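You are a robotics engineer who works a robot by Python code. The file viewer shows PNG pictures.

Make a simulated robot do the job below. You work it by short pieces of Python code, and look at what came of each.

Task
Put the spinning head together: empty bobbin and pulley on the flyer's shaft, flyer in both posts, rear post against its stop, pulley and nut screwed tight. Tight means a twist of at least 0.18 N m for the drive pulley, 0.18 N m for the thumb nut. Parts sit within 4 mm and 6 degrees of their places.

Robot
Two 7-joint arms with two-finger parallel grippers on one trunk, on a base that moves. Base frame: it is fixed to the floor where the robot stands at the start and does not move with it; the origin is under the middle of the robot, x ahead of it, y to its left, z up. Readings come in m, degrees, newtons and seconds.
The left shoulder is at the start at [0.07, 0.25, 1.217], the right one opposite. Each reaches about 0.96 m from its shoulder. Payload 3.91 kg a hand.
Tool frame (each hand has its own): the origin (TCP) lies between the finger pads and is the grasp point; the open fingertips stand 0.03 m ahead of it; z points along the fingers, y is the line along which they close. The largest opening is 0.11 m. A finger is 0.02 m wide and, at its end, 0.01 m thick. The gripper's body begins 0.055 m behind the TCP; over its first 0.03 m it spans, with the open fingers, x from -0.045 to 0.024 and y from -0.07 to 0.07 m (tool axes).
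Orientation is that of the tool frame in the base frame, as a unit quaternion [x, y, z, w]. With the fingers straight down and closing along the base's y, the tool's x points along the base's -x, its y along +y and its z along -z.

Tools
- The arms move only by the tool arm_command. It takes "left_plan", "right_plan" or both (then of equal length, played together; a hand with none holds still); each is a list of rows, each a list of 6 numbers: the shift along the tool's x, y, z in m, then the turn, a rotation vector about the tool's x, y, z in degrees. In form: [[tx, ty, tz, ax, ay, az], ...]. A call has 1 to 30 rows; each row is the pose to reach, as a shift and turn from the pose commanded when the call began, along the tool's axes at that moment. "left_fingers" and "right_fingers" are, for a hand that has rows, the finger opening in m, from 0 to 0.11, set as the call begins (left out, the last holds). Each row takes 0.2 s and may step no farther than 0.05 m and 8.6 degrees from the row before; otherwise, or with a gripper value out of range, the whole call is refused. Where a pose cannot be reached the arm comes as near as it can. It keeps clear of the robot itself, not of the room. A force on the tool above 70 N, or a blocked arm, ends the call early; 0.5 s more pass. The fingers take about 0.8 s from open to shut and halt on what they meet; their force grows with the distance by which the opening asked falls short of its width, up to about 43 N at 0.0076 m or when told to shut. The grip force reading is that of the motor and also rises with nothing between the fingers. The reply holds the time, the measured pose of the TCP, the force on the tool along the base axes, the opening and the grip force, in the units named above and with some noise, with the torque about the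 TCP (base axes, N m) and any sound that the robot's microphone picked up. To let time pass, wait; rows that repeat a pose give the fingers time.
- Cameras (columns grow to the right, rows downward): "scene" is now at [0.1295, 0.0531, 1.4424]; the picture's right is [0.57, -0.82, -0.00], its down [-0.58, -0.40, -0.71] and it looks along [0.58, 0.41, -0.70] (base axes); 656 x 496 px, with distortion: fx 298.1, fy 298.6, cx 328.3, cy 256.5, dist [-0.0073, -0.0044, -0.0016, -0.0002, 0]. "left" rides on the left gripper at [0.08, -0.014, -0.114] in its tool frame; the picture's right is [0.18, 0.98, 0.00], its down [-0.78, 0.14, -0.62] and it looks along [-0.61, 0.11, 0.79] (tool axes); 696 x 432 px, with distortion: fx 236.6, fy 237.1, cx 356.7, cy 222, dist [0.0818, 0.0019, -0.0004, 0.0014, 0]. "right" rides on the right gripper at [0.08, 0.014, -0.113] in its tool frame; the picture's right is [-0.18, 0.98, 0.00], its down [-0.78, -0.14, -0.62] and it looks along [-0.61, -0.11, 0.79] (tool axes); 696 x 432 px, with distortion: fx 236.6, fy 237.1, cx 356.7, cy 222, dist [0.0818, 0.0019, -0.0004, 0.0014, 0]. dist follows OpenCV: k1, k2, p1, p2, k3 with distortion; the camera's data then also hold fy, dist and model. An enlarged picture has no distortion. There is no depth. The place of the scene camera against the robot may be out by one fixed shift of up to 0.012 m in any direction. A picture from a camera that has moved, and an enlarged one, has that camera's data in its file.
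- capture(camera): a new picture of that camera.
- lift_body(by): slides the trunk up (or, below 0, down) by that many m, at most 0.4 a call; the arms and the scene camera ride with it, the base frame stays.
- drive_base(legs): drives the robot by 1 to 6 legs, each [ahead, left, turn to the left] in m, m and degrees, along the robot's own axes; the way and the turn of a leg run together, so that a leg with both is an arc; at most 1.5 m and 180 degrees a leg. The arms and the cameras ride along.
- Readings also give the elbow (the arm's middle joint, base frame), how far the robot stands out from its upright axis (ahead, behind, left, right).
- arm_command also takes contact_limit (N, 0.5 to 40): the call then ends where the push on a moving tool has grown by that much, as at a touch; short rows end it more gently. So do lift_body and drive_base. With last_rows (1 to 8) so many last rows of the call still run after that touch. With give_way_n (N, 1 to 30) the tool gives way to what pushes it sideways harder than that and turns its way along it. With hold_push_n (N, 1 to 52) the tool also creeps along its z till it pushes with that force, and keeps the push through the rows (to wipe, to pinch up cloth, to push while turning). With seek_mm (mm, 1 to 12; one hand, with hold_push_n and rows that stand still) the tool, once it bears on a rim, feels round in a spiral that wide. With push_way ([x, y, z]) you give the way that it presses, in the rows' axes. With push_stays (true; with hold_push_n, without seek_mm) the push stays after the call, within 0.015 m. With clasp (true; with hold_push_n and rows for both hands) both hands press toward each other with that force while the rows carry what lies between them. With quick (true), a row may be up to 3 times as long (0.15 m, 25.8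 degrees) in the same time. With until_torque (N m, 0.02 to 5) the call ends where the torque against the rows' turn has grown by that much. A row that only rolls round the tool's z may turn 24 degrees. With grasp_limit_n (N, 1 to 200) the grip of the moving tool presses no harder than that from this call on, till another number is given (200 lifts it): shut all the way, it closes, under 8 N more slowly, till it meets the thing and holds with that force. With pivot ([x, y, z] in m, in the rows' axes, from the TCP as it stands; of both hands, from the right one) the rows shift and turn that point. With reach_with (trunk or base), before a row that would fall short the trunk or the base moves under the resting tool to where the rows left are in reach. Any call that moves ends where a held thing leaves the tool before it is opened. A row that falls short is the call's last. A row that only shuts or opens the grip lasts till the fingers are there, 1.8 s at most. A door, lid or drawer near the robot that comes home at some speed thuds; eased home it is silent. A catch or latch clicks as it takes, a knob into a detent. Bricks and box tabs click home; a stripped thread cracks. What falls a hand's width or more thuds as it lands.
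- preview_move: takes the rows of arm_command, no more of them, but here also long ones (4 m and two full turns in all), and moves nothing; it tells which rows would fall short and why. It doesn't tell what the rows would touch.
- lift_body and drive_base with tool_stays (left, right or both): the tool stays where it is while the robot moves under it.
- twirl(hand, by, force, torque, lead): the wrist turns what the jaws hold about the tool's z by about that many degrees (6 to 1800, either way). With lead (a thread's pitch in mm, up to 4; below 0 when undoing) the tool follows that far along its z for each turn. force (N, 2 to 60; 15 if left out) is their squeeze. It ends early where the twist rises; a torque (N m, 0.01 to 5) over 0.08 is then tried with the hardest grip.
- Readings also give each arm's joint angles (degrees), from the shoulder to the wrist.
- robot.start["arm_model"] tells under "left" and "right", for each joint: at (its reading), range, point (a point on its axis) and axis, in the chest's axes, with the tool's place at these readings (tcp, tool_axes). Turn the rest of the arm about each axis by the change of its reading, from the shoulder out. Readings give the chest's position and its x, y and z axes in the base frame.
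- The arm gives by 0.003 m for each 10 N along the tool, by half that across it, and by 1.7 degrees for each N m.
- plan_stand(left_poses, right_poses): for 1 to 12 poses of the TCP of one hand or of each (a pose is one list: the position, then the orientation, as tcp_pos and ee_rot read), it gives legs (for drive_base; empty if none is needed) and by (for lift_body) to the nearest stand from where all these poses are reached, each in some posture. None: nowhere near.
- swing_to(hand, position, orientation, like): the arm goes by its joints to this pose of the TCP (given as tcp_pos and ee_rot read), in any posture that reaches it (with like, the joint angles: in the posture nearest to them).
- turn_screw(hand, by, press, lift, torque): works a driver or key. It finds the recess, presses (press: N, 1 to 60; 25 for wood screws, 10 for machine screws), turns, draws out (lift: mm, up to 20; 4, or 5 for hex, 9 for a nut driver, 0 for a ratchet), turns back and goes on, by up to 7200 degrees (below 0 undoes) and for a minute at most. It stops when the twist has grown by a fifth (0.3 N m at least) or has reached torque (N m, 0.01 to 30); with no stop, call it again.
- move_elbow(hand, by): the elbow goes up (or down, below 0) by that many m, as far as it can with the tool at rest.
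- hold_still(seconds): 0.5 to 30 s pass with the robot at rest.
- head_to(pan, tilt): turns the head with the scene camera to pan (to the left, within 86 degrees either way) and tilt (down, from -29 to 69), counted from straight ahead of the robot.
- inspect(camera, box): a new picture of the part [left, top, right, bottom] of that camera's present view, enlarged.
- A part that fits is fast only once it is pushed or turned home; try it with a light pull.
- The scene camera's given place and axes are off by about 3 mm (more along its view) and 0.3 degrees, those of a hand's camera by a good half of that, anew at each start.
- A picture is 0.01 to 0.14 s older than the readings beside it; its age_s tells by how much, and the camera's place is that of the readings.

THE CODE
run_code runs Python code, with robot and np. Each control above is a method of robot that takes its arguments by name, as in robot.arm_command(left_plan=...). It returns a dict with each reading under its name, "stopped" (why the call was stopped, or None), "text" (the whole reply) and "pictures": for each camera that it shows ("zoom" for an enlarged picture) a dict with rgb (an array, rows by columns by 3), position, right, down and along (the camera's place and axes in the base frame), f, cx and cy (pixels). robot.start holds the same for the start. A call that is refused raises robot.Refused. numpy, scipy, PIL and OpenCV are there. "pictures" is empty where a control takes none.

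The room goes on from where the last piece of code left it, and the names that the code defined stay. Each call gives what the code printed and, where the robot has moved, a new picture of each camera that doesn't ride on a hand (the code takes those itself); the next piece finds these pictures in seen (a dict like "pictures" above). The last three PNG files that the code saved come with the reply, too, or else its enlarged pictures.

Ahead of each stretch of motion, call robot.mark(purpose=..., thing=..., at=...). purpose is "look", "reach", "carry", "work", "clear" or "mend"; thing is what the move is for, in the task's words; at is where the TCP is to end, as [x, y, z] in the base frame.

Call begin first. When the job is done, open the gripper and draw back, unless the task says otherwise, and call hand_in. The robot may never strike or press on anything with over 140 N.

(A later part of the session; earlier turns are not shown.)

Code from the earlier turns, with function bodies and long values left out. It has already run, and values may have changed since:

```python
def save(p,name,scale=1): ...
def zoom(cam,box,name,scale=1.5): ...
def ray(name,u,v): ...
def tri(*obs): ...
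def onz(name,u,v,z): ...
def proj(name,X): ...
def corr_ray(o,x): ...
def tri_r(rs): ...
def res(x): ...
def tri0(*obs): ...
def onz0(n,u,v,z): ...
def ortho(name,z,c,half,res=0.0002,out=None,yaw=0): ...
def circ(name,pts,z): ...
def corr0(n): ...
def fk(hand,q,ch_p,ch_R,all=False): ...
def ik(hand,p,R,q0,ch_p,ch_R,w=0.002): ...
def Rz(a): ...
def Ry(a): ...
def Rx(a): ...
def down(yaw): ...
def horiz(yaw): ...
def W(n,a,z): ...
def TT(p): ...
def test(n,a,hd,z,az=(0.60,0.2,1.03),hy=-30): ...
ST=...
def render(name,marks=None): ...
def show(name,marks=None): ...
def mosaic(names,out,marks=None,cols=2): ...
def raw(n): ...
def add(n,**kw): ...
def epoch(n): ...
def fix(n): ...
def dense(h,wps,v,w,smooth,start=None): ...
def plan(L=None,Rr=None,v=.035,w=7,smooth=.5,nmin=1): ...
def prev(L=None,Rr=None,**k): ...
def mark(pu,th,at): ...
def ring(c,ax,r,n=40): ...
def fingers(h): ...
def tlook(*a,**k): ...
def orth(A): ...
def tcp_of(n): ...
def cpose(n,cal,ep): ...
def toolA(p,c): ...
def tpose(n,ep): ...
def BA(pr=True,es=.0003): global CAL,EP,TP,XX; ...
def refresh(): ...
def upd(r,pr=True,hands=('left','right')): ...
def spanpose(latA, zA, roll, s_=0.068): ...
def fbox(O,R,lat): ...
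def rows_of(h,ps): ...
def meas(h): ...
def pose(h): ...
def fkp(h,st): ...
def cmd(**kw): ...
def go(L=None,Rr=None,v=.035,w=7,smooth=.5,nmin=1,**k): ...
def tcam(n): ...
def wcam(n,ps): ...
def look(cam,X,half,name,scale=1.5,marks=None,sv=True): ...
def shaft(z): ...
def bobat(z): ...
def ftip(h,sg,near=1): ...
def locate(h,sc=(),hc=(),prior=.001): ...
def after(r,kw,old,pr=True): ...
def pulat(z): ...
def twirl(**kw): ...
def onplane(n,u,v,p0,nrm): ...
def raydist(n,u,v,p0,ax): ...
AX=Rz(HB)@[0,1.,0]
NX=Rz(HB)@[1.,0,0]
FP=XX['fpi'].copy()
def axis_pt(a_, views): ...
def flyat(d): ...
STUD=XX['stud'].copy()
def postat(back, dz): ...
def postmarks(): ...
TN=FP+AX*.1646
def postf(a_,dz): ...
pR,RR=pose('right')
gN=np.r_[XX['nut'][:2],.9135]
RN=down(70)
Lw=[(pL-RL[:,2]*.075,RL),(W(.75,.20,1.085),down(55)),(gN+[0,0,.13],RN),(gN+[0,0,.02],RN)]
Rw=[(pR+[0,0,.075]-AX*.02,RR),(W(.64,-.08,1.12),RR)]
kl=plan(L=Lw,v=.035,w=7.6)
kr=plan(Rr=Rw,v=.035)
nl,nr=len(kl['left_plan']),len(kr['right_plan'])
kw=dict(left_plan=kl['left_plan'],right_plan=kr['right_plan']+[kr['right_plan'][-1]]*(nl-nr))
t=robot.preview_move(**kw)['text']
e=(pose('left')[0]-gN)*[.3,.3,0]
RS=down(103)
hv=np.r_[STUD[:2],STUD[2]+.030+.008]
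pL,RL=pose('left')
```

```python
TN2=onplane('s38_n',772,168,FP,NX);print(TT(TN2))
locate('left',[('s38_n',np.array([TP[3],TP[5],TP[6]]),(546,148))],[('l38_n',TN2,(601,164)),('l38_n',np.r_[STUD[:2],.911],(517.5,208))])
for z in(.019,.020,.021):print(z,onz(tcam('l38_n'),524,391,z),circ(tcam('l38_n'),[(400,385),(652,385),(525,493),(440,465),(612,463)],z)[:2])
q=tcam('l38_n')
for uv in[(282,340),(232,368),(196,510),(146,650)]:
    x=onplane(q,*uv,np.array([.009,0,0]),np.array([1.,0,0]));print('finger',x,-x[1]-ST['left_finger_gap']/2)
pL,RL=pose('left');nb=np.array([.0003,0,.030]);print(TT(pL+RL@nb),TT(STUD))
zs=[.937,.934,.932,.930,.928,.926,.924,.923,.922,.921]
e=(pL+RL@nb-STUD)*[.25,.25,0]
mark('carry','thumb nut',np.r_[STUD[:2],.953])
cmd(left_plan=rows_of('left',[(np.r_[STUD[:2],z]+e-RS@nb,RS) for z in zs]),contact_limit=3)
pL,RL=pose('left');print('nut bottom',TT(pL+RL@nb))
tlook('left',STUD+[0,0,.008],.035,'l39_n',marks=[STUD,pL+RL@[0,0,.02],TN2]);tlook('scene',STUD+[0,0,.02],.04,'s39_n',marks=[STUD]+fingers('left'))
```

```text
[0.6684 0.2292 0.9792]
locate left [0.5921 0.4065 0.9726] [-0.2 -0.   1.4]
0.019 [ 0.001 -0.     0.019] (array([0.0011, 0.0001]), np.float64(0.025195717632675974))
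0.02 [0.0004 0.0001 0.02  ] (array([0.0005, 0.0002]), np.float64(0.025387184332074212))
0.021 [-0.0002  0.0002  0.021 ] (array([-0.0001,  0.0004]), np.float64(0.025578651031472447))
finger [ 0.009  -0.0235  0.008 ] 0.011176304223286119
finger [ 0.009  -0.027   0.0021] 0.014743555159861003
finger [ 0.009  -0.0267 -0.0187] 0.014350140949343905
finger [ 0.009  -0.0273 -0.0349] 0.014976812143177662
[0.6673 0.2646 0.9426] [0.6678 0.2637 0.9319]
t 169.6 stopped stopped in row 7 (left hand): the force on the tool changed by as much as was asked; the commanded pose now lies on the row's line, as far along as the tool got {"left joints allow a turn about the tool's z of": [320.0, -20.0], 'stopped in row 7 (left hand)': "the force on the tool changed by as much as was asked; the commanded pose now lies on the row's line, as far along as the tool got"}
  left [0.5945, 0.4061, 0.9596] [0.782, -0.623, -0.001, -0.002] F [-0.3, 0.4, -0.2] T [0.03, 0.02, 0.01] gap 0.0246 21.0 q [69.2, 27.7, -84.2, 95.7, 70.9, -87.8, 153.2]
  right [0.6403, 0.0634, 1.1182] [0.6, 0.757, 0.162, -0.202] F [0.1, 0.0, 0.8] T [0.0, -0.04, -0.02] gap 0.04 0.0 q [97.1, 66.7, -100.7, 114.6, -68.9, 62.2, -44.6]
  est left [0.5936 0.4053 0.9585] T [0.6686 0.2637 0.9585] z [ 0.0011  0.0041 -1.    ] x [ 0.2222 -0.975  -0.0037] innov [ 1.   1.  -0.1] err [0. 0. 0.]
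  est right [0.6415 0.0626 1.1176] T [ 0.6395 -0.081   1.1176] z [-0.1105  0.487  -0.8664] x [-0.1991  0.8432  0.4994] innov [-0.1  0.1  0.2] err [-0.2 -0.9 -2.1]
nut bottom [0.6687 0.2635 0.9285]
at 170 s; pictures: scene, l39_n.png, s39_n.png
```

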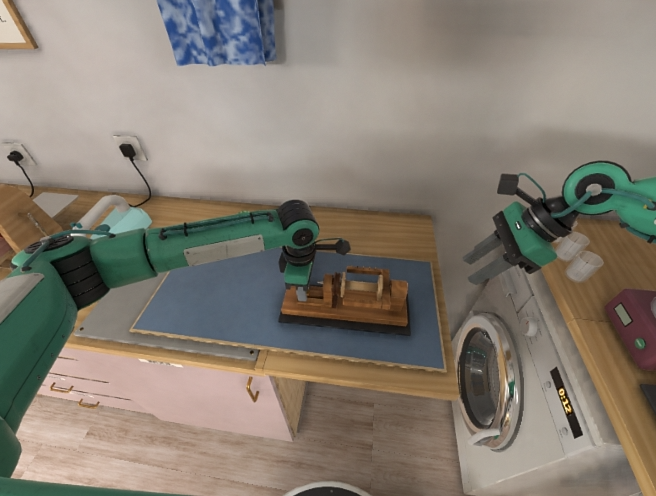

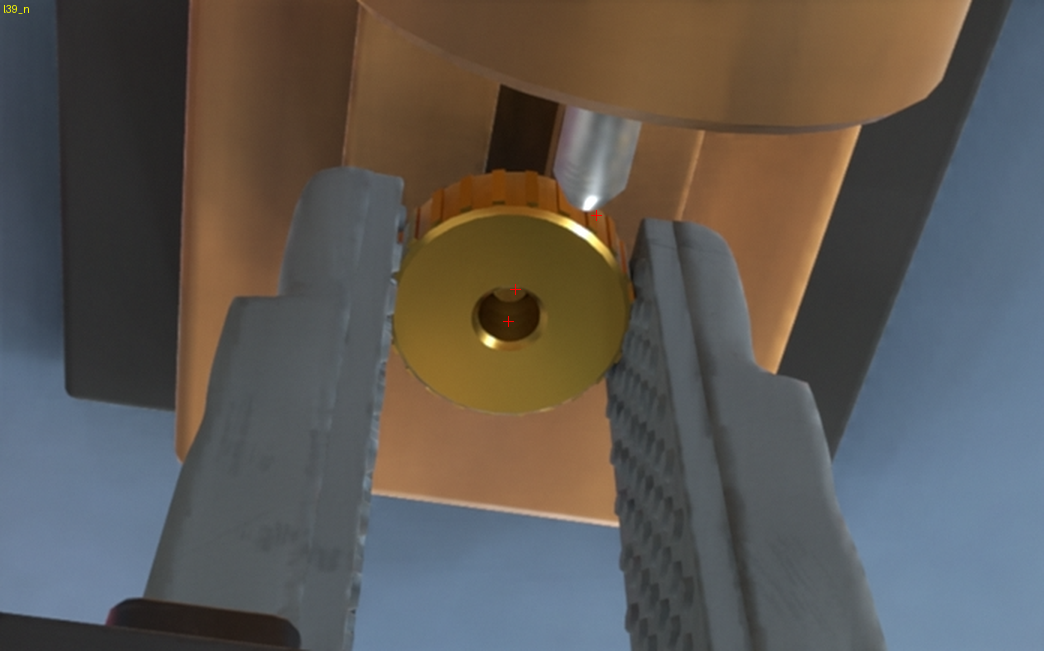

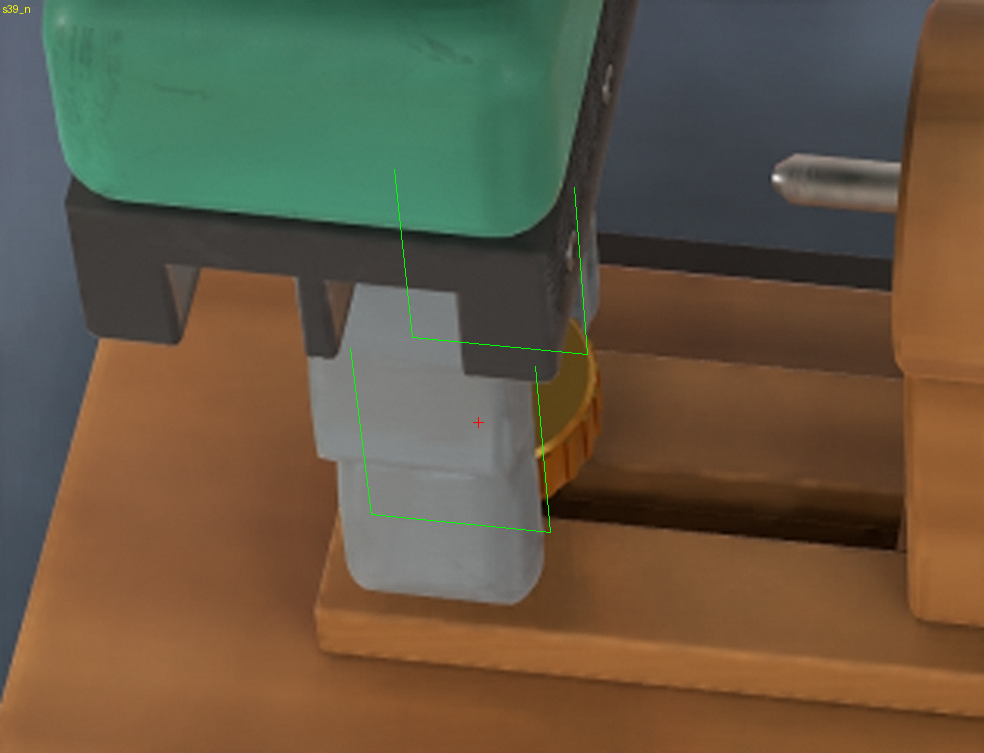

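```python
mark('work','thumb nut',np.r_[STUD[:2],.952])
ang=np.cumsum([10,18]+[23]*10+[18,12])
cmd(left_plan=[[0,0,0,0,0,float(a)] for a in ang],hold_push_n=2.5)
pL,RL=pose('left');print('nut bottom',TT(pL+RL@nb));print(ST['text'][-300:])
def nutlook(i):
    pL,RL=pose('left')
    tlook('left',STUD,.025,f'l{i}_n',scale=1,sv=False);tlook('scene',STUD-AX*.03+[0,0,.01],.045,f's{i}_n',scale=1,sv=False)
    mosaic([f'l{i}_n',f's{i}_n'],f'm{i}',marks=[pL+RL@[0,0,.02],TN2])
nutlook(40)
```

```text
t 173.2 stopped None {"left joints allow a turn about the tool's z of": [40.0, -320.0]}
  left [0.5936, 0.4058, 0.9533] [0.999, -0.047, -0.001, -0.002] F [-4.0, 1.8, 3.3] T [-0.06, 0.11, 0.03] gap 0.0246 21.7 q [79.2, 27.4, -98.4, 95.3, 78.7, -77.9, -132.5]
  right [0.64, 0.0635, 1.1183] [0.6, 0.757, 0.162, -0.202] F [0.6, 0.3, -1.0] T [-0.03, 0.01, -0.01] gap 0.04 0.0 q [97.1, 66.6, -100.7, 114.5, -68.9, 62.2, -44.6]
  est left [0.5926 0.4058 0.9527] T [0.6678 0.2645 0.9527] z [-0.0009  0.0035 -1.    ] x [ 0.9956 -0.094  -0.0013] innov [1.  0.2 0.1] err [0. 0. 0.]
  est right [0.6415 0.0627 1.1176] T [ 0.6394 -0.081   1.1176] z [-0.1108  0.487  -0.8664] x [-0.199   0.8432  0.4994] innov [-0.4  0.2  0.2] err [-0.2 -0.9 -2.1]
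nut bottom [0.6681 0.2645 0.9227]
0.0, -320.0]
trunk travel left (down, up): [-0.733, 0.207]
robot x, y, heading: [0.0698, 0.1582, 17.0]
stands out: [0.679, 0.29, 0.489, 0.687]
chest position: [0.0733, 0.1577, 1.297]
chest axes: [[0.9565, 0.2917, -0.0033], [-0.2917, 0.9565, 0.0007], [0.0033, 0.0003, 1.0]]
head pan, tilt: [3.1, 45.9]
m40 cell 700 520
at 173 s; pictures: scene, m40.png
```

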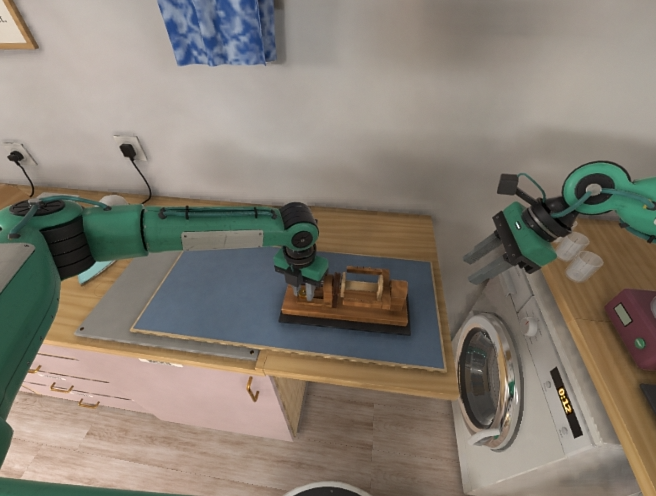

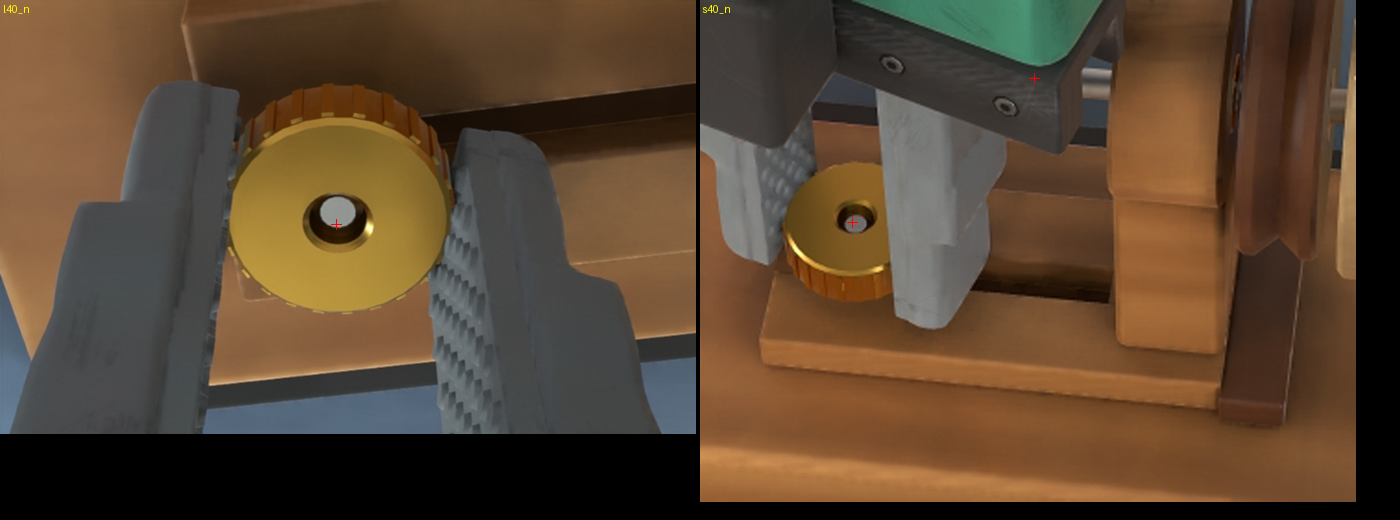

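```python
def back(total,shift):
    p,R=pose('left');n=int(np.ceil(total/23))+1;wt=np.ones(n);wt[0]=wt[-1]=.5;u=np.cumsum(wt)/wt.sum();sh=R.T@np.array(shift)
    rows=[[0]*6]+([[float(x) for x in sh]+[0,0,0]] if np.linalg.norm(sh)>0 else [])+[[float(x) for x in sh]+[0,0,float(-total*t)] for t in u]
    return cmd(left_plan=rows,left_fingers=.031)
def stroke(total,dz=0.):
    n=int(np.ceil(total/21))+1;wt=np.ones(n);wt[0]=wt[-1]=.5;u=np.cumsum(wt)/wt.sum()
    rows=[[0]*6]+([[0,0,dz,0,0,0]] if dz else [])+[[0,0,dz,0,0,float(total*t)] for t in u]
    return cmd(left_plan=rows,left_fingers=.0228,until_torque=.1)
mark('work','thumb nut',np.r_[STUD[:2],.952])
back(288,[-.0006,.0003,.0012]);nutlook(41)
stroke(288,.0005);nutlook(42)
```

```text
t 177.5 stopped None {"left joints allow a turn about the tool's z of": [320.0, -40.0]}
  left [0.5938, 0.4065, 0.9532] [0.783, -0.622, -0.002, -0.003] F [-0.4, -0.6, 0.0] T [-0.01, -0.01, -0.01] gap 0.0308 0.0 q [59.7, 26.0, -72.0, 95.6, 62.9, -95.8, 149.9]
  right [0.6403, 0.0633, 1.1183] [0.6, 0.757, 0.162, -0.202] F [-0.1, -0.2, -0.3] T [0.0, 0.03, -0.01] gap 0.04 0.2 q [97.1, 66.7, -100.7, 114.6, -68.9, 62.2, -44.6]
  est left [0.5926 0.4062 0.9537] T [0.6678 0.2648 0.9537] z [ 0.0004  0.0062 -1.    ] x [ 0.2263 -0.974  -0.006 ] innov [ 0.8  1.8 -1.7] err [ 0.5  0.1 -0.2]
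  est right [0.6414 0.0627 1.1177] T [ 0.6394 -0.081   1.1177] z [-0.1109  0.487  -0.8663] x [-0.1988  0.8432  0.4995] innov [-0.  -0.   0.2] err [-0.2 -0.9 -2.1]
m41 cell 700 520
t 181.3 stopped None {"left joints allow a turn about the tool's z of": [40.0, -320.0]}
  left [0.5924, 0.4053, 0.9527] [0.999, -0.048, -0.003, -0.002] F [-3.0, -2.4, -0.6] T [-0.02, 0.03, 0.04] gap 0.0255 12.9 q [79.2, 27.4, -98.4, 95.3, 78.9, -77.9, -132.6]
  right [0.6404, 0.0633, 1.1182] [0.6, 0.757, 0.163, -0.201] F [-0.3, 0.4, 0.2] T [-0.02, 0.01, -0.03] gap 0.04 0.1 q [97.1, 66.7, -100.7, 114.6, -68.9, 62.2, -44.6]
  est left [0.5924 0.406  0.9523] T [0.6677 0.2647 0.9523] z [-0.0052  0.0034 -1.    ] x [ 0.9954 -0.0959 -0.0055] innov [0.2 0.2 0.1] err [ 0.3 -0.1 -0.8]
  est right [0.6415 0.0627 1.1177] T [ 0.6394 -0.081   1.1177] z [-0.1103  0.4871 -0.8663] x [-0.199   0.8432  0.4994] innov [ 0.1 -0.   0.1] err [-0.2 -0.9 -2.1]
m42 cell 700 520
at 181 s; pictures: scene, m41.png, m42.png
```

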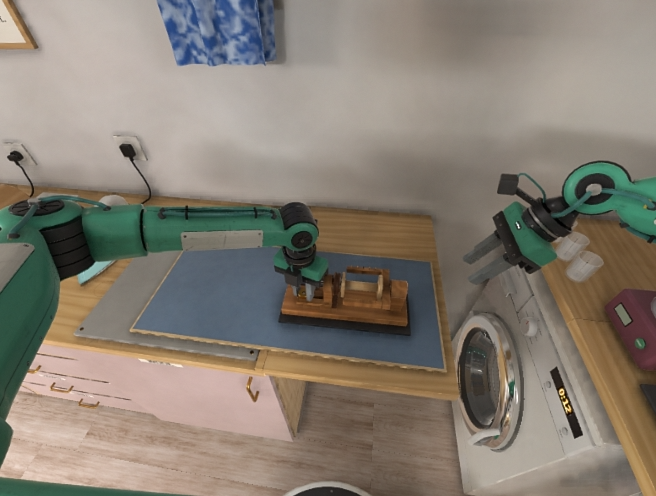

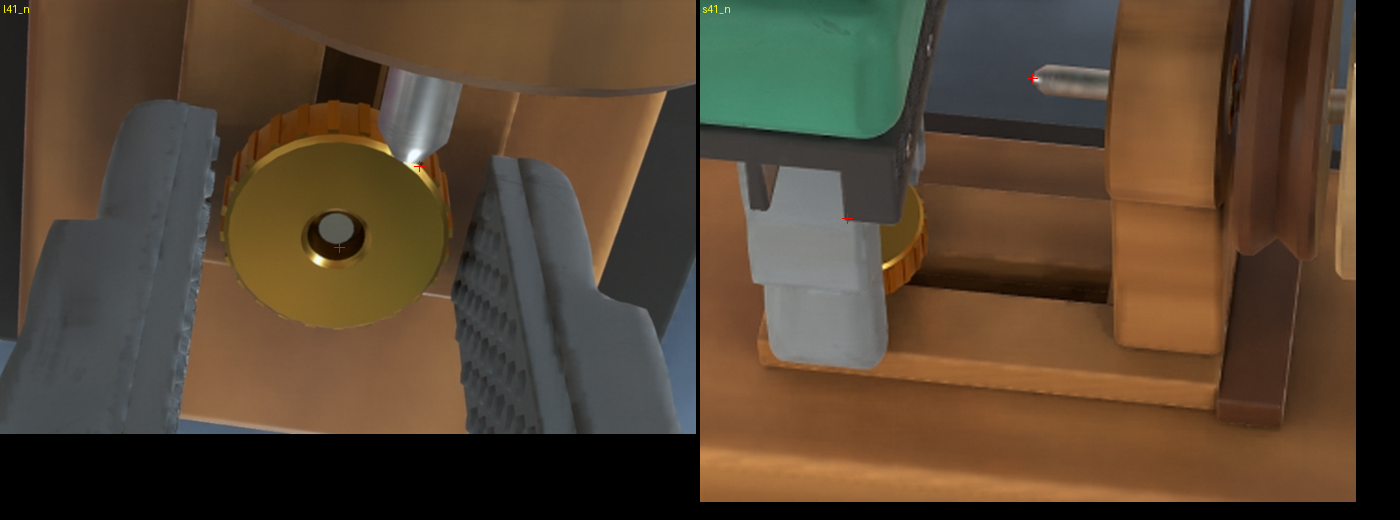

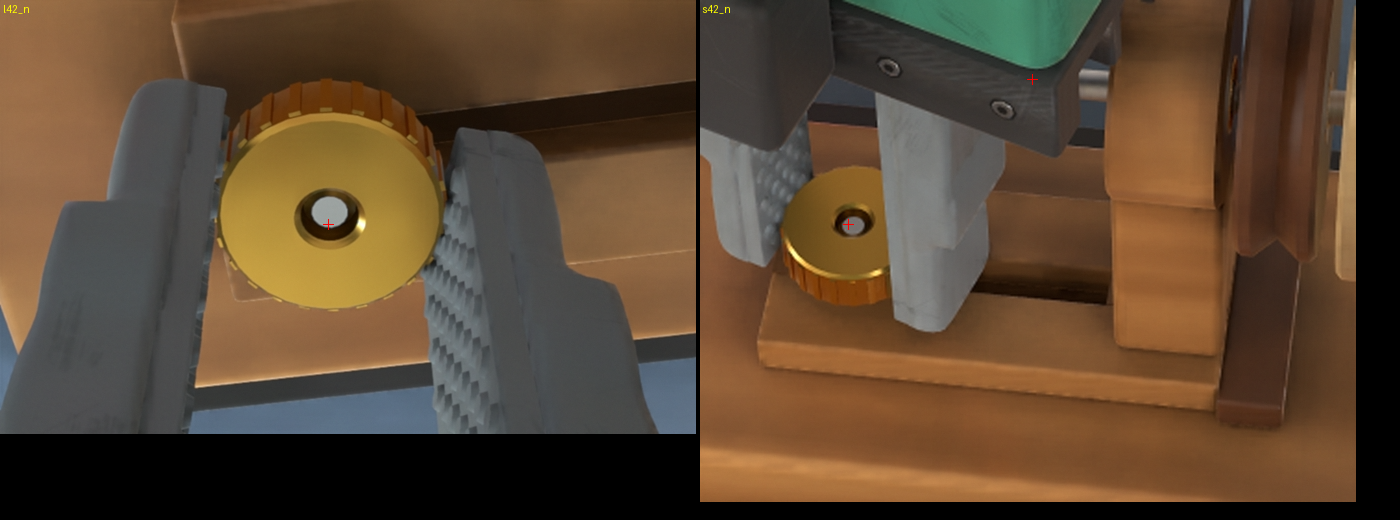

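```python
mark('work','thumb nut',np.r_[STUD[:2],.952])
for i in range(4):
    back(288,[-.0005,-.0005,0] if i==0 else [0,0,0])
    if ST['stopped']:break
    stroke(288)
    if ST['stopped']:break
print('strokes',i+1);nutlook(43)
```

```text
t 185.2 stopped None {"left joints allow a turn about the tool's z of": [320.0, -40.0]}
  left [0.5938, 0.4036, 0.9526] [0.782, -0.623, -0.002, -0.001] F [-0.4, 0.2, 0.3] T [0.02, 0.01, 0.01] gap 0.0306 0.1 q [60.3, 25.9, -72.8, 95.3, 63.5, -95.4, 150.0]
  right [0.6403, 0.0633, 1.1183] [0.6, 0.757, 0.163, -0.201] F [0.0, -0.3, -0.3] T [0.02, -0.01, 0.02] gap 0.04 0.0 q [97.2, 66.7, -100.6, 114.6, -68.8, 62.3, -44.6]
  est left [0.5938 0.4049 0.9522] T [0.6687 0.2633 0.9522] z [-0.0021  0.0043 -1.    ] x [ 0.2226 -0.9749 -0.0046] innov [ 0.8 -0.5 -0.6] err [ 1.7 -0.6 -0.8]
  est right [0.6415 0.0627 1.1177] T [ 0.6394 -0.081   1.1177] z [-0.11    0.4872 -0.8664] x [-0.199   0.8432  0.4994] innov [ 0.  -0.1  0.1] err [-0.2 -0.9 -2.1]
t 189.1 stopped None {"left joints allow a turn about the tool's z of": [40.0, -320.0]}
  left [0.5945, 0.4051, 0.9522] [0.999, -0.046, 0.001, -0.004] F [3.0, 3.5, 0.1] T [-0.05, -0.03, 0.03] gap 0.0249 10.9 q [79.4, 27.3, -98.7, 95.5, 78.5, -77.7, -132.0]
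  right [0.6406, 0.0636, 1.118] [0.6, 0.757, 0.162, -0.201] F [0.1, 0.6, 0.4] T [0.03, -0.01, 0.0] gap 0.04 0.1 q [97.1, 66.7, -100.7, 114.7, -68.9, 62.2, -44.5]
  est left [0.5946 0.4059 0.9517] T [0.6698 0.2641 0.9517] z [ 0.0026  0.0075 -1.    ] x [ 0.9957 -0.0931  0.0019] innov [-1.8 -1.9  1.5] err [ 2.   0.4 -1. ]
  est right [0.6415 0.0627 1.1177] T [ 0.6395 -0.081   1.1177] z [-0.1102  0.4868 -0.8666] x [-0.199   0.8434  0.4991] innov [ 0.3  0.3 -0.2] err [-0.2 -0.9 -2.1]
t 192.8 stopped None {"left joints allow a turn about the tool's z of": [320.0, -40.0]}
  left [0.5941, 0.4044, 0.9521] [0.782, -0.623, -0.002, -0.002] F [-0.8, 0.6, -0.5] T [0.02, 0.01, 0.01] gap 0.0311 0.1 q [60.2, 25.9, -72.7, 95.3, 63.5, -95.4, 150.1]
  right [0.6403, 0.0632, 1.1182] [0.599, 0.758, 0.162, -0.202] F [0.2, 0.3, -0.5] T [0.02, -0.02, 0.0] gap 0.04 0.1 q [97.1, 66.7, -100.7, 114.6, -68.9, 62.2, -44.6]
  est left [0.593  0.4041 0.9532] T [0.6678 0.2627 0.9532] z [-0.0011  0.0042 -1.    ] x [ 0.2247 -0.9744 -0.0044] innov [ 1.4  1.4 -1.6] err [ 0.3 -1.2  0.4]
  est right [0.6415 0.0627 1.1177] T [ 0.6395 -0.081   1.1177] z [-0.1108  0.4869 -0.8664] x [-0.1995  0.8431  0.4993] innov [-0.1 -0.2  0. ] err [-0.2 -0.9 -2.1]
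t 196.6 stopped None {"left joints allow a turn about the tool's z of": [40.0, -320.0]}
  left [0.5955, 0.405, 0.9521] [0.999, -0.046, 0.002, -0.002] F [4.6, 2.5, 0.6] T [-0.04, -0.07, 0.01] gap 0.0255 16.2 q [79.2, 27.4, -98.3, 95.6, 78.4, -77.8, -132.1]
  right [0.6408, 0.0637, 1.118] [0.601, 0.756, 0.162, -0.201] F [-0.2, -0.8, 0.1] T [0.01, -0.01, -0.01] gap 0.04 0.0 q [97.2, 66.7, -100.6, 114.7, -68.9, 62.3, -44.5]
  est left [0.5948 0.4056 0.9518] T [0.6698 0.2637 0.9518] z [ 0.0043  0.0048 -1.    ] x [ 0.9958 -0.0919  0.0039] innov [-0.1 -1.1  1. ] err [ 1.7  0.2 -0.8]
  est right [0.6416 0.0628 1.1177] T [ 0.6396 -0.081   1.1177] z [-0.1104  0.4867 -0.8666] x [-0.1986  0.8435  0.499 ] innov [ 0.4  0.3 -0.2] err [-0.2 -0.9 -2.1]
t 200.6 stopped None {"left joints allow a turn about the tool's z of": [320.0, -40.0]}
  left [0.5932, 0.4048, 0.952] [0.782, -0.623, -0.002, 0.0] F [0.2, 0.2, 0.3] T [-0.03, 0.0, -0.01] gap 0.0315 0.1 q [60.1, 26.0, -72.3, 95.5, 63.5, -95.7, 149.9]
  right [0.6404, 0.0632, 1.1183] [0.6, 0.757, 0.162, -0.202] F [0.0, 0.4, 0.4] T [0.02, 0.0, 0.01] gap 0.04 0.1 q [97.3, 66.7, -100.6, 114.6, -68.8, 62.4, -44.5]
  est left [0.5929 0.4052 0.9524] T [0.6679 0.2637 0.9524] z [-0.003   0.0026 -1.    ] x [ 0.2239 -0.9746 -0.0032] innov [ 0.6  0.5 -0.3] err [-0.2 -0.1 -0.1]
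  est right [0.6416 0.0627 1.1177] T [ 0.6395 -0.081   1.1177] z [-0.1107  0.4869 -0.8664] x [-0.1987  0.8434  0.4993] innov [-0.1 -0.2  0.2] err [-0.2 -0.9 -2.1]
t 205.1 stopped None {"left joints allow a turn about the tool's z of": [40.0, -320.0]}
  left [0.5931, 0.4052, 0.9529] [0.999, -0.045, 0.0, -0.002] F [2.6, 0.2, -2.8] T [0.03, 0.0, 0.0] gap 0.0253 11.6 q [79.0, 27.5, -98.0, 95.6, 78.4, -78.0, -132.1]
  right [0.6421, 0.0627, 1.1167] [0.6, 0.757, 0.161, -0.202] F [-0.2, 1.0, 0.3] T [-0.03, 0.01, 0.03] gap 0.04 0.0 q [97.1, 66.7, -100.6, 114.6, -68.9, 62.2, -44.5]
  est left [0.5931 0.4052 0.9529] T [0.6682 0.2637 0.9529] z [ 0.0002  0.0034 -1.    ] x [ 0.996  -0.0891 -0.0001] innov [-1.2  0.8 -0.4] err [ 0.1 -0.1  0.3]
  est right [0.6417 0.0626 1.1175] T [ 0.6396 -0.0811  1.1175] z [-0.1115  0.4869 -0.8663] x [-0.1982  0.8434  0.4995] innov [ 0.7 -0.5 -1. ] err [-0.2 -0.9 -2.1]
t 209.5 stopped None {"left joints allow a turn about the tool's z of": [320.0, -40.0]}
  left [0.5939, 0.404, 0.9515] [0.781, -0.624, -0.001, -0.001] F [-0.5, -0.6, -0.2] T [0.0, 0.03, 0.02] gap 0.0312 0.0 q [60.0, 26.0, -72.3, 95.4, 63.5, -95.5, 149.7]
  right [0.6409, 0.0625, 1.1177] [0.6, 0.757, 0.161, -0.202] F [0.3, 0.4, -0.4] T [-0.03, 0.0, -0.03] gap 0.04 0.1 q [97.2, 66.7, -100.6, 114.6, -68.8, 62.3, -44.5]
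  est left [0.5943 0.4053 0.9521] T [0.6693 0.2635 0.9521] z [-0.0021  0.0013 -1.    ] x [ 0.2204 -0.9754 -0.0017] innov [-0.2 -0.9 -0.2] err [ 1.  -0.  -0.4]
  est right [0.6417 0.0626 1.1175] T [ 0.6397 -0.0811  1.1175] z [-0.1115  0.4871 -0.8662] x [-0.1983  0.8432  0.4997] innov [0.1 0.1 0. ] err [-0.2 -0.9 -2.1]
t 211.6 stopped stopped in row 9 (left hand): the torque grew by the amount asked; the commanded pose is now the measured one {"left joints allow a turn about the tool's z of": [210.0, -150.0], 'stopped in row 9 (left hand)': 'the torque grew by the amount asked; the commanded pose is now the measured one'}
  left [0.5954, 0.4058, 0.9524] [0.062, 0.998, 0.002, -0.003] F [1.3, -1.5, 0.3] T [0.05, -0.02, -0.07] gap 0.0251 14.8 q [68.7, 27.5, -84.1, 95.1, 70.7, -87.9, 43.0]
  right [0.6408, 0.0623, 1.1179] [0.601, 0.757, 0.162, -0.202] F [0.9, 0.0, 0.0] T [-0.03, -0.01, 0.01] gap 0.04 0.0 q [97.2, 66.7, -100.6, 114.6, -68.9, 62.3, -44.5]
  est left [0.5944 0.4059 0.9526] T [0.6695 0.2641 0.9526] z [-0.0059  0.0054 -1.    ] x [-0.9922  0.1242  0.0065] innov [-0.3 -0.9  0.1] err [0. 0. 0.]
  est right [0.6417 0.0626 1.1175] T [ 0.6397 -0.0811  1.1175] z [-0.111   0.4876 -0.866 ] x [-0.198   0.8431  0.5001] innov [-0.  -0.1  0.2] err [-0.2 -0.9 -2.1]
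strokes 4
m43 cell 700 520
at 212 s; pictures: scene, m43.png
```

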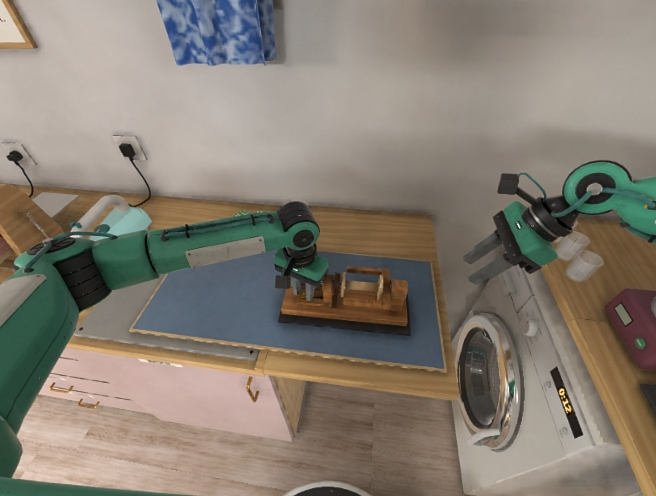

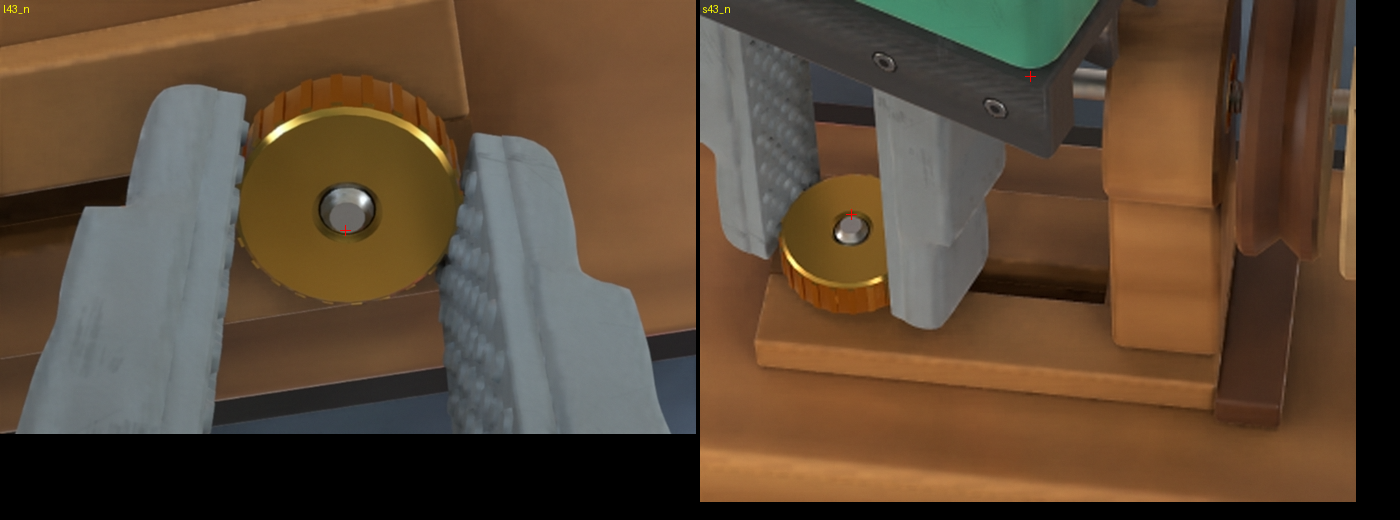

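```python
mark('work','thumb nut',np.r_[STUD[:2],.952])
cmd(left_plan=[[0]*6],left_fingers=0.0)
t0=ST['left_torque'][2]
tlook('left',STUD,.02,'l44_n',scale=1,sv=False)
cmd(left_plan=[[0,0,0,0,0,3.0*i] for i in range(1,31)],until_torque=float(np.clip(.28-t0,.26,.33)))
nutlook(45)
```

```text
t 212.2 stopped None {'left_mean force': [2.06, 0.37, -0.01], 'right_mean force': [-0.06, -0.34, 0.2], "left joints allow a turn about the tool's z of": [210.0, -150.0]}
  left [0.5954, 0.4058, 0.9524] [0.058, 0.998, 0.003, -0.003] F [3.5, 1.3, 0.7] T [0.04, -0.04, -0.04] gap 0.0242 41.0 q [69.3, 27.5, -84.9, 95.2, 71.1, -87.3, 43.8]
  right [0.6412, 0.0626, 1.1175] [0.6, 0.757, 0.161, -0.202] F [0.4, -0.7, 0.0] T [0.0, 0.04, 0.0] gap 0.04 0.1 q [97.1, 66.7, -100.6, 114.6, -68.9, 62.2, -44.5]
  est left [0.5944 0.4052 0.9525] T [0.6694 0.2635 0.9525] z [-0.0053  0.0057 -1.    ] x [-0.9932  0.116   0.0059] innov [-0.6  0.4 -0.7] err [ 0.  -0.5 -0. ]
  est right [0.6418 0.0626 1.1175] T [ 0.6397 -0.0811  1.1175] z [-0.1114  0.4875 -0.866 ] x [-0.1982  0.843   0.5   ] innov [ 0.4  0.2 -0.2] err [-0.2 -0.9 -2.1]
t 216.2 stopped stopped in row 11 (left hand): the torque grew by the amount asked; the commanded pose is now the measured one {"left joints allow a turn about the tool's z of": [190.0, -180.0], 'stopped in row 11 (left hand)': 'the torque grew by the amount asked; the commanded pose is now the measured one'}
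  left [0.5949, 0.4056, 0.9524] [0.315, 0.949, 0.002, -0.001] F [2.2, 1.3, -0.7] T [-0.07, 0.04, -0.12] gap 0.0242 41.0 q [70.7, 27.6, -86.9, 95.3, 72.2, -85.9, 14.2]
  right [0.6408, 0.0626, 1.1178] [0.6, 0.757, 0.161, -0.202] F [-0.3, -0.2, 0.0] T [0.01, 0.01, -0.02] gap 0.04 0.0 q [97.2, 66.7, -100.6, 114.6, -68.9, 62.2, -44.5]
  est left [0.5936 0.4049 0.9522] T [0.6685 0.2633 0.9522] z [-0.0011  0.0053 -1.    ] x [-0.8012  0.5984  0.0041] innov [0.5 0.6 0.1] err [0. 0. 0.]
  est right [0.6418 0.0627 1.1175] T [ 0.6397 -0.0811  1.1175] z [-0.1114  0.4875 -0.866 ] x [-0.1983  0.843   0.5   ] innov [-0.1  0.2  0.1] err [-0.2 -0.9 -2.1]
m45 cell 700 520
at 216 s; pictures: scene, m45.png
```

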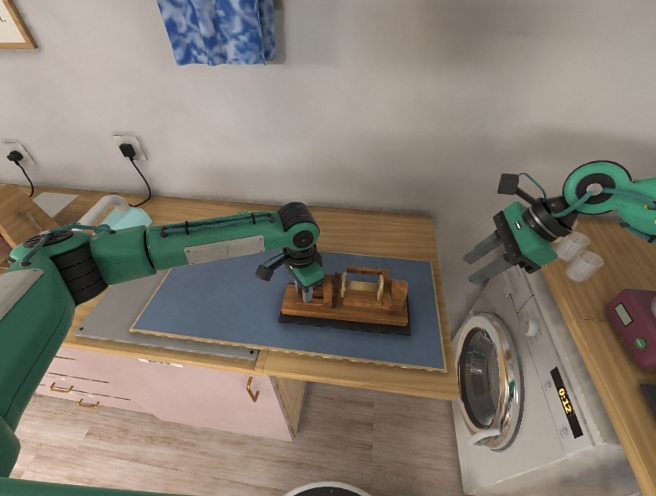

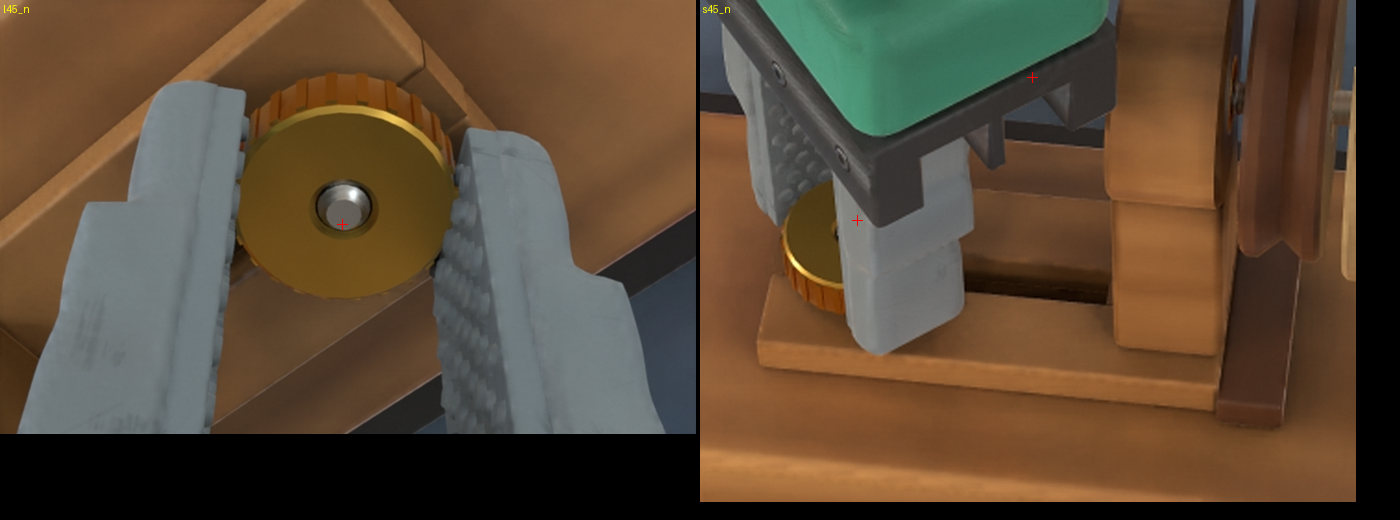

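```python
mark('work','thumb nut',np.r_[STUD[:2],.952])
cmd(left_plan=[[0,0,0,0,0,1.0],[0,0,0,0,0,2.0]])
print(ST['text'])
```

```text
t 216.8 stopped None {"left joints allow a turn about the tool's z of": [180.0, -180.0]}
  left [0.5934, 0.4043, 0.9514] [0.322, 0.947, 0.001, -0.002] F [1.0, -1.3, -0.4] T [-0.05, -0.08, 0.33] gap 0.0249 41.3 q [70.7, 27.7, -86.9, 95.3, 72.2, -85.8, 13.3]
  right [0.641, 0.0623, 1.1177] [0.6, 0.757, 0.162, -0.202] F [0.4, 0.5, 0.1] T [0.0, 0.03, 0.0] gap 0.04 0.1 q [97.1, 66.7, -100.6, 114.6, -68.9, 62.2, -44.6]
  est left [0.5935 0.405  0.9521] T [0.6685 0.2634 0.9521] z [-0.0026  0.0045 -1.    ] x [-0.7925  0.6099  0.0048] innov [-0.7 -1.  -0.1] err [-0.1  0.1 -0.1]
  est right [0.6418 0.0627 1.1175] T [ 0.6398 -0.0811  1.1175] z [-0.1112  0.4878 -0.8658] x [-0.1984  0.8428  0.5003] innov [ 0.1 -0.1 -0. ] err [-0.2 -0.9 -2.1]
time: 216.8
left_tcp_pos: [0.5934, 0.4043, 0.9514]
left_ee_rot: [0.322, 0.947, 0.001, -0.002]
left_wrist_force: [1.0, -1.3, -0.4]
left_torque: [-0.05, -0.08, 0.33]
left_finger_gap: 0.0249
left_gripper_force: 41.3
left_joint angles: [70.7, 27.7, -86.9, 95.3, 72.2, -85.8, 13.3]
left_elbow: [0.3414, 0.6796, 1.1779]
right_tcp_pos: [0.641, 0.0623, 1.1177]
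right_ee_rot: [0.6, 0.757, 0.162, -0.202]
right_wrist_force: [0.4, 0.5, 0.1]
right_torque: [0.0, 0.03, 0.0]
right_finger_gap: 0.04
right_gripper_force: 0.1
right_joint angles: [97.1, 66.7, -100.6, 114.6, -68.9, 62.2, -44.6]
right_elbow: [0.4836, -0.3573, 1.316]
left joints allow a turn about the tool's z of: [180.0, -180.0]
trunk travel left (down, up): [-0.732, 0.208]
robot x, y, heading: [0.0698, 0.1582, 17.0]
stands out: [0.634, 0.29, 0.487, 0.688]
chest position: [0.0744, 0.1577, 1.2974]
chest axes: [[0.9565, 0.2916, -0.0039], [-0.2916, 0.9565, 0.0012], [0.0041, 0.0, 1.0]]
head pan, tilt: [3.1, 45.9]
at 217 s; pictures: scene
```

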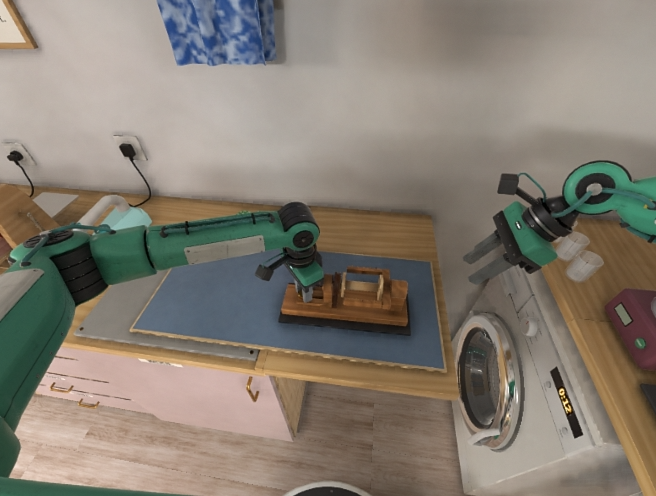

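```python
pL,RL=pose('left');end=W(.63,.40,1.13)
mark('clear','thumb nut',end)
kl=plan(L=[(pL+[0,0,.10]+AX*.004,RL),(end,RL)],v=.035)
cmd(left_plan=[[0]*6]+kl['left_plan'],left_fingers=.05)
ax_line=np.array([FP-AX*.04,FP+AX*.17])
tlook('scene',FP+AX*.10-[0,0,.02],.115,'s46_w',marks=[TN,STUD,XX['fb']]);tlook('scene',FP+AX*.155-[0,0,.03],.05,'s46_r',marks=[TN]);tlook('left',FP+AX*.13-[0,0,.02],.085,'l46_w',marks=[TN,STUD])
```

```text
t 219.5 stopped None {"left joints allow a turn about the tool's z of": [170.0, -160.0]}
  left [0.5269, 0.5326, 1.1296] [0.331, 0.944, 0.0, -0.002] F [0.2, 0.0, 0.0] T [0.01, 0.02, 0.01] gap 0.0503 0.0 q [82.0, 48.1, -76.0, 110.0, 87.5, -99.5, 5.4]
  right [0.641, 0.063, 1.1177] [0.601, 0.757, 0.162, -0.201] F [0.3, 0.4, 0.3] T [-0.03, -0.03, 0.04] gap 0.04 0.0 q [97.1, 66.6, -100.6, 114.5, -68.8, 62.2, -44.6]
  est left [0.527  0.5323 1.1303] T [0.6319 0.4023 1.1303] z [-0.0025  0.0021 -1.    ] x [-0.7809  0.6246  0.0033] innov [0.6 0.4 0.3] err [1.  2.2 0.2]
  est right [0.6417 0.0628 1.1175] T [ 0.6397 -0.0809  1.1175] z [-0.1111  0.4874 -0.8661] x [-0.1979  0.8432  0.4999] innov [-0.4  1.  -0.1] err [-0.2 -0.9 -2.1]
at 219 s; pictures: scene, s46_w.png, s46_r.png, l46_w.png
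```

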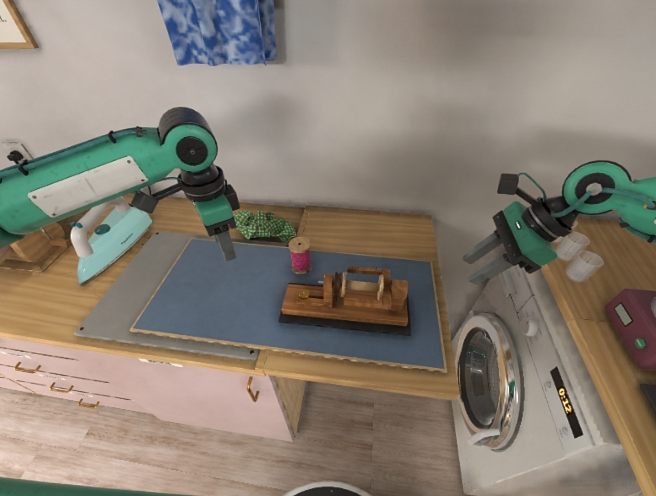

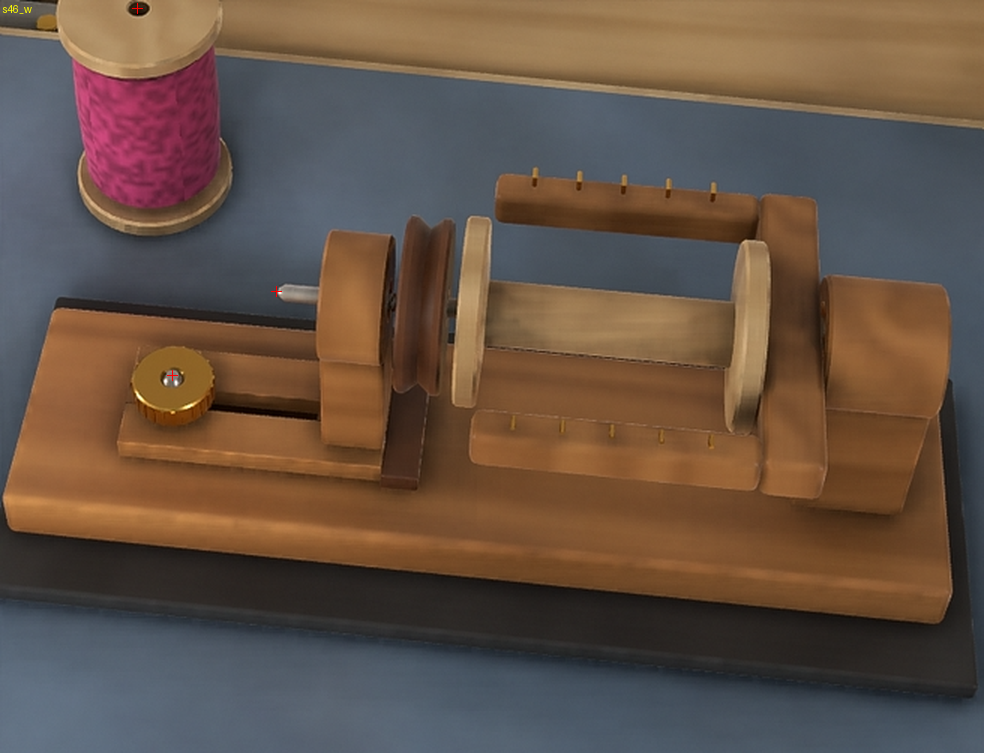

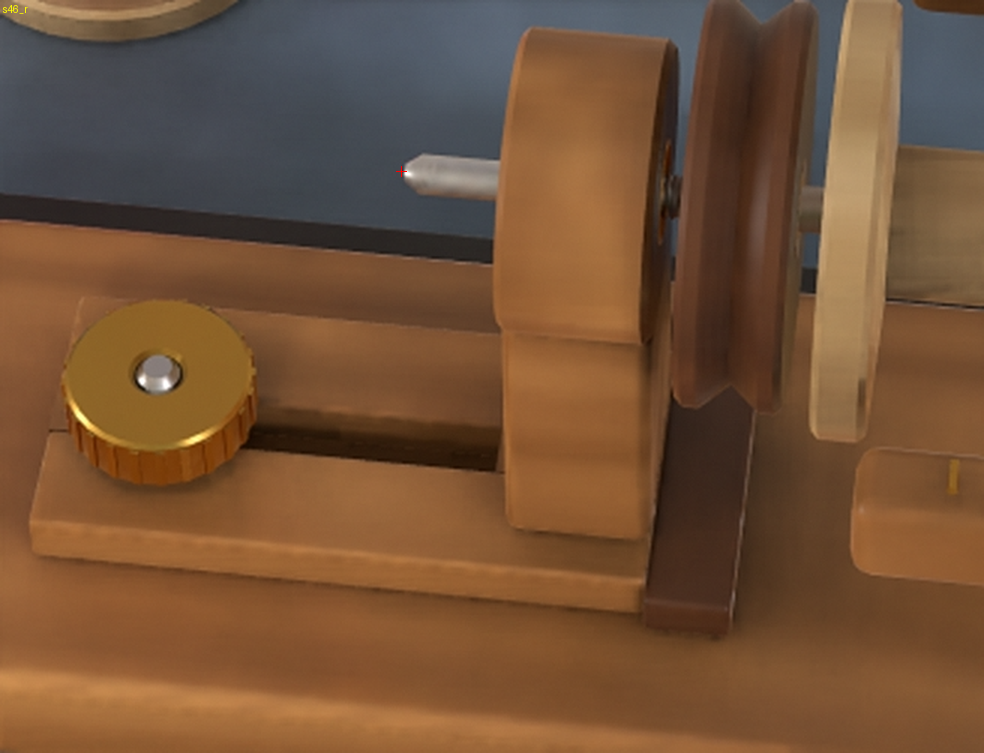

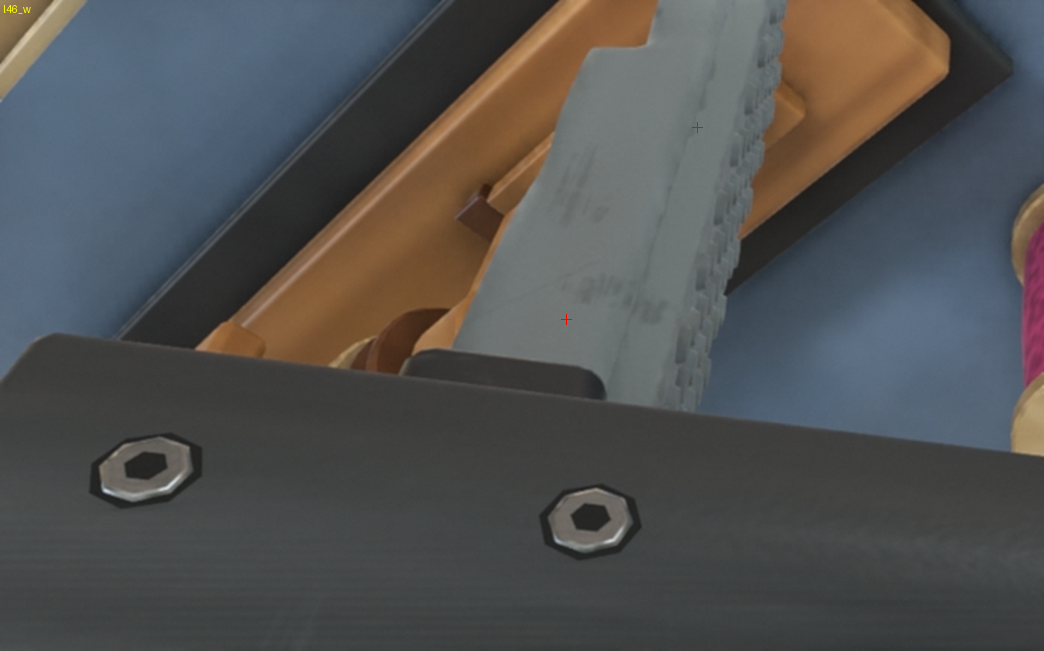

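Request:
hand_in()

```text
Handed in.
```

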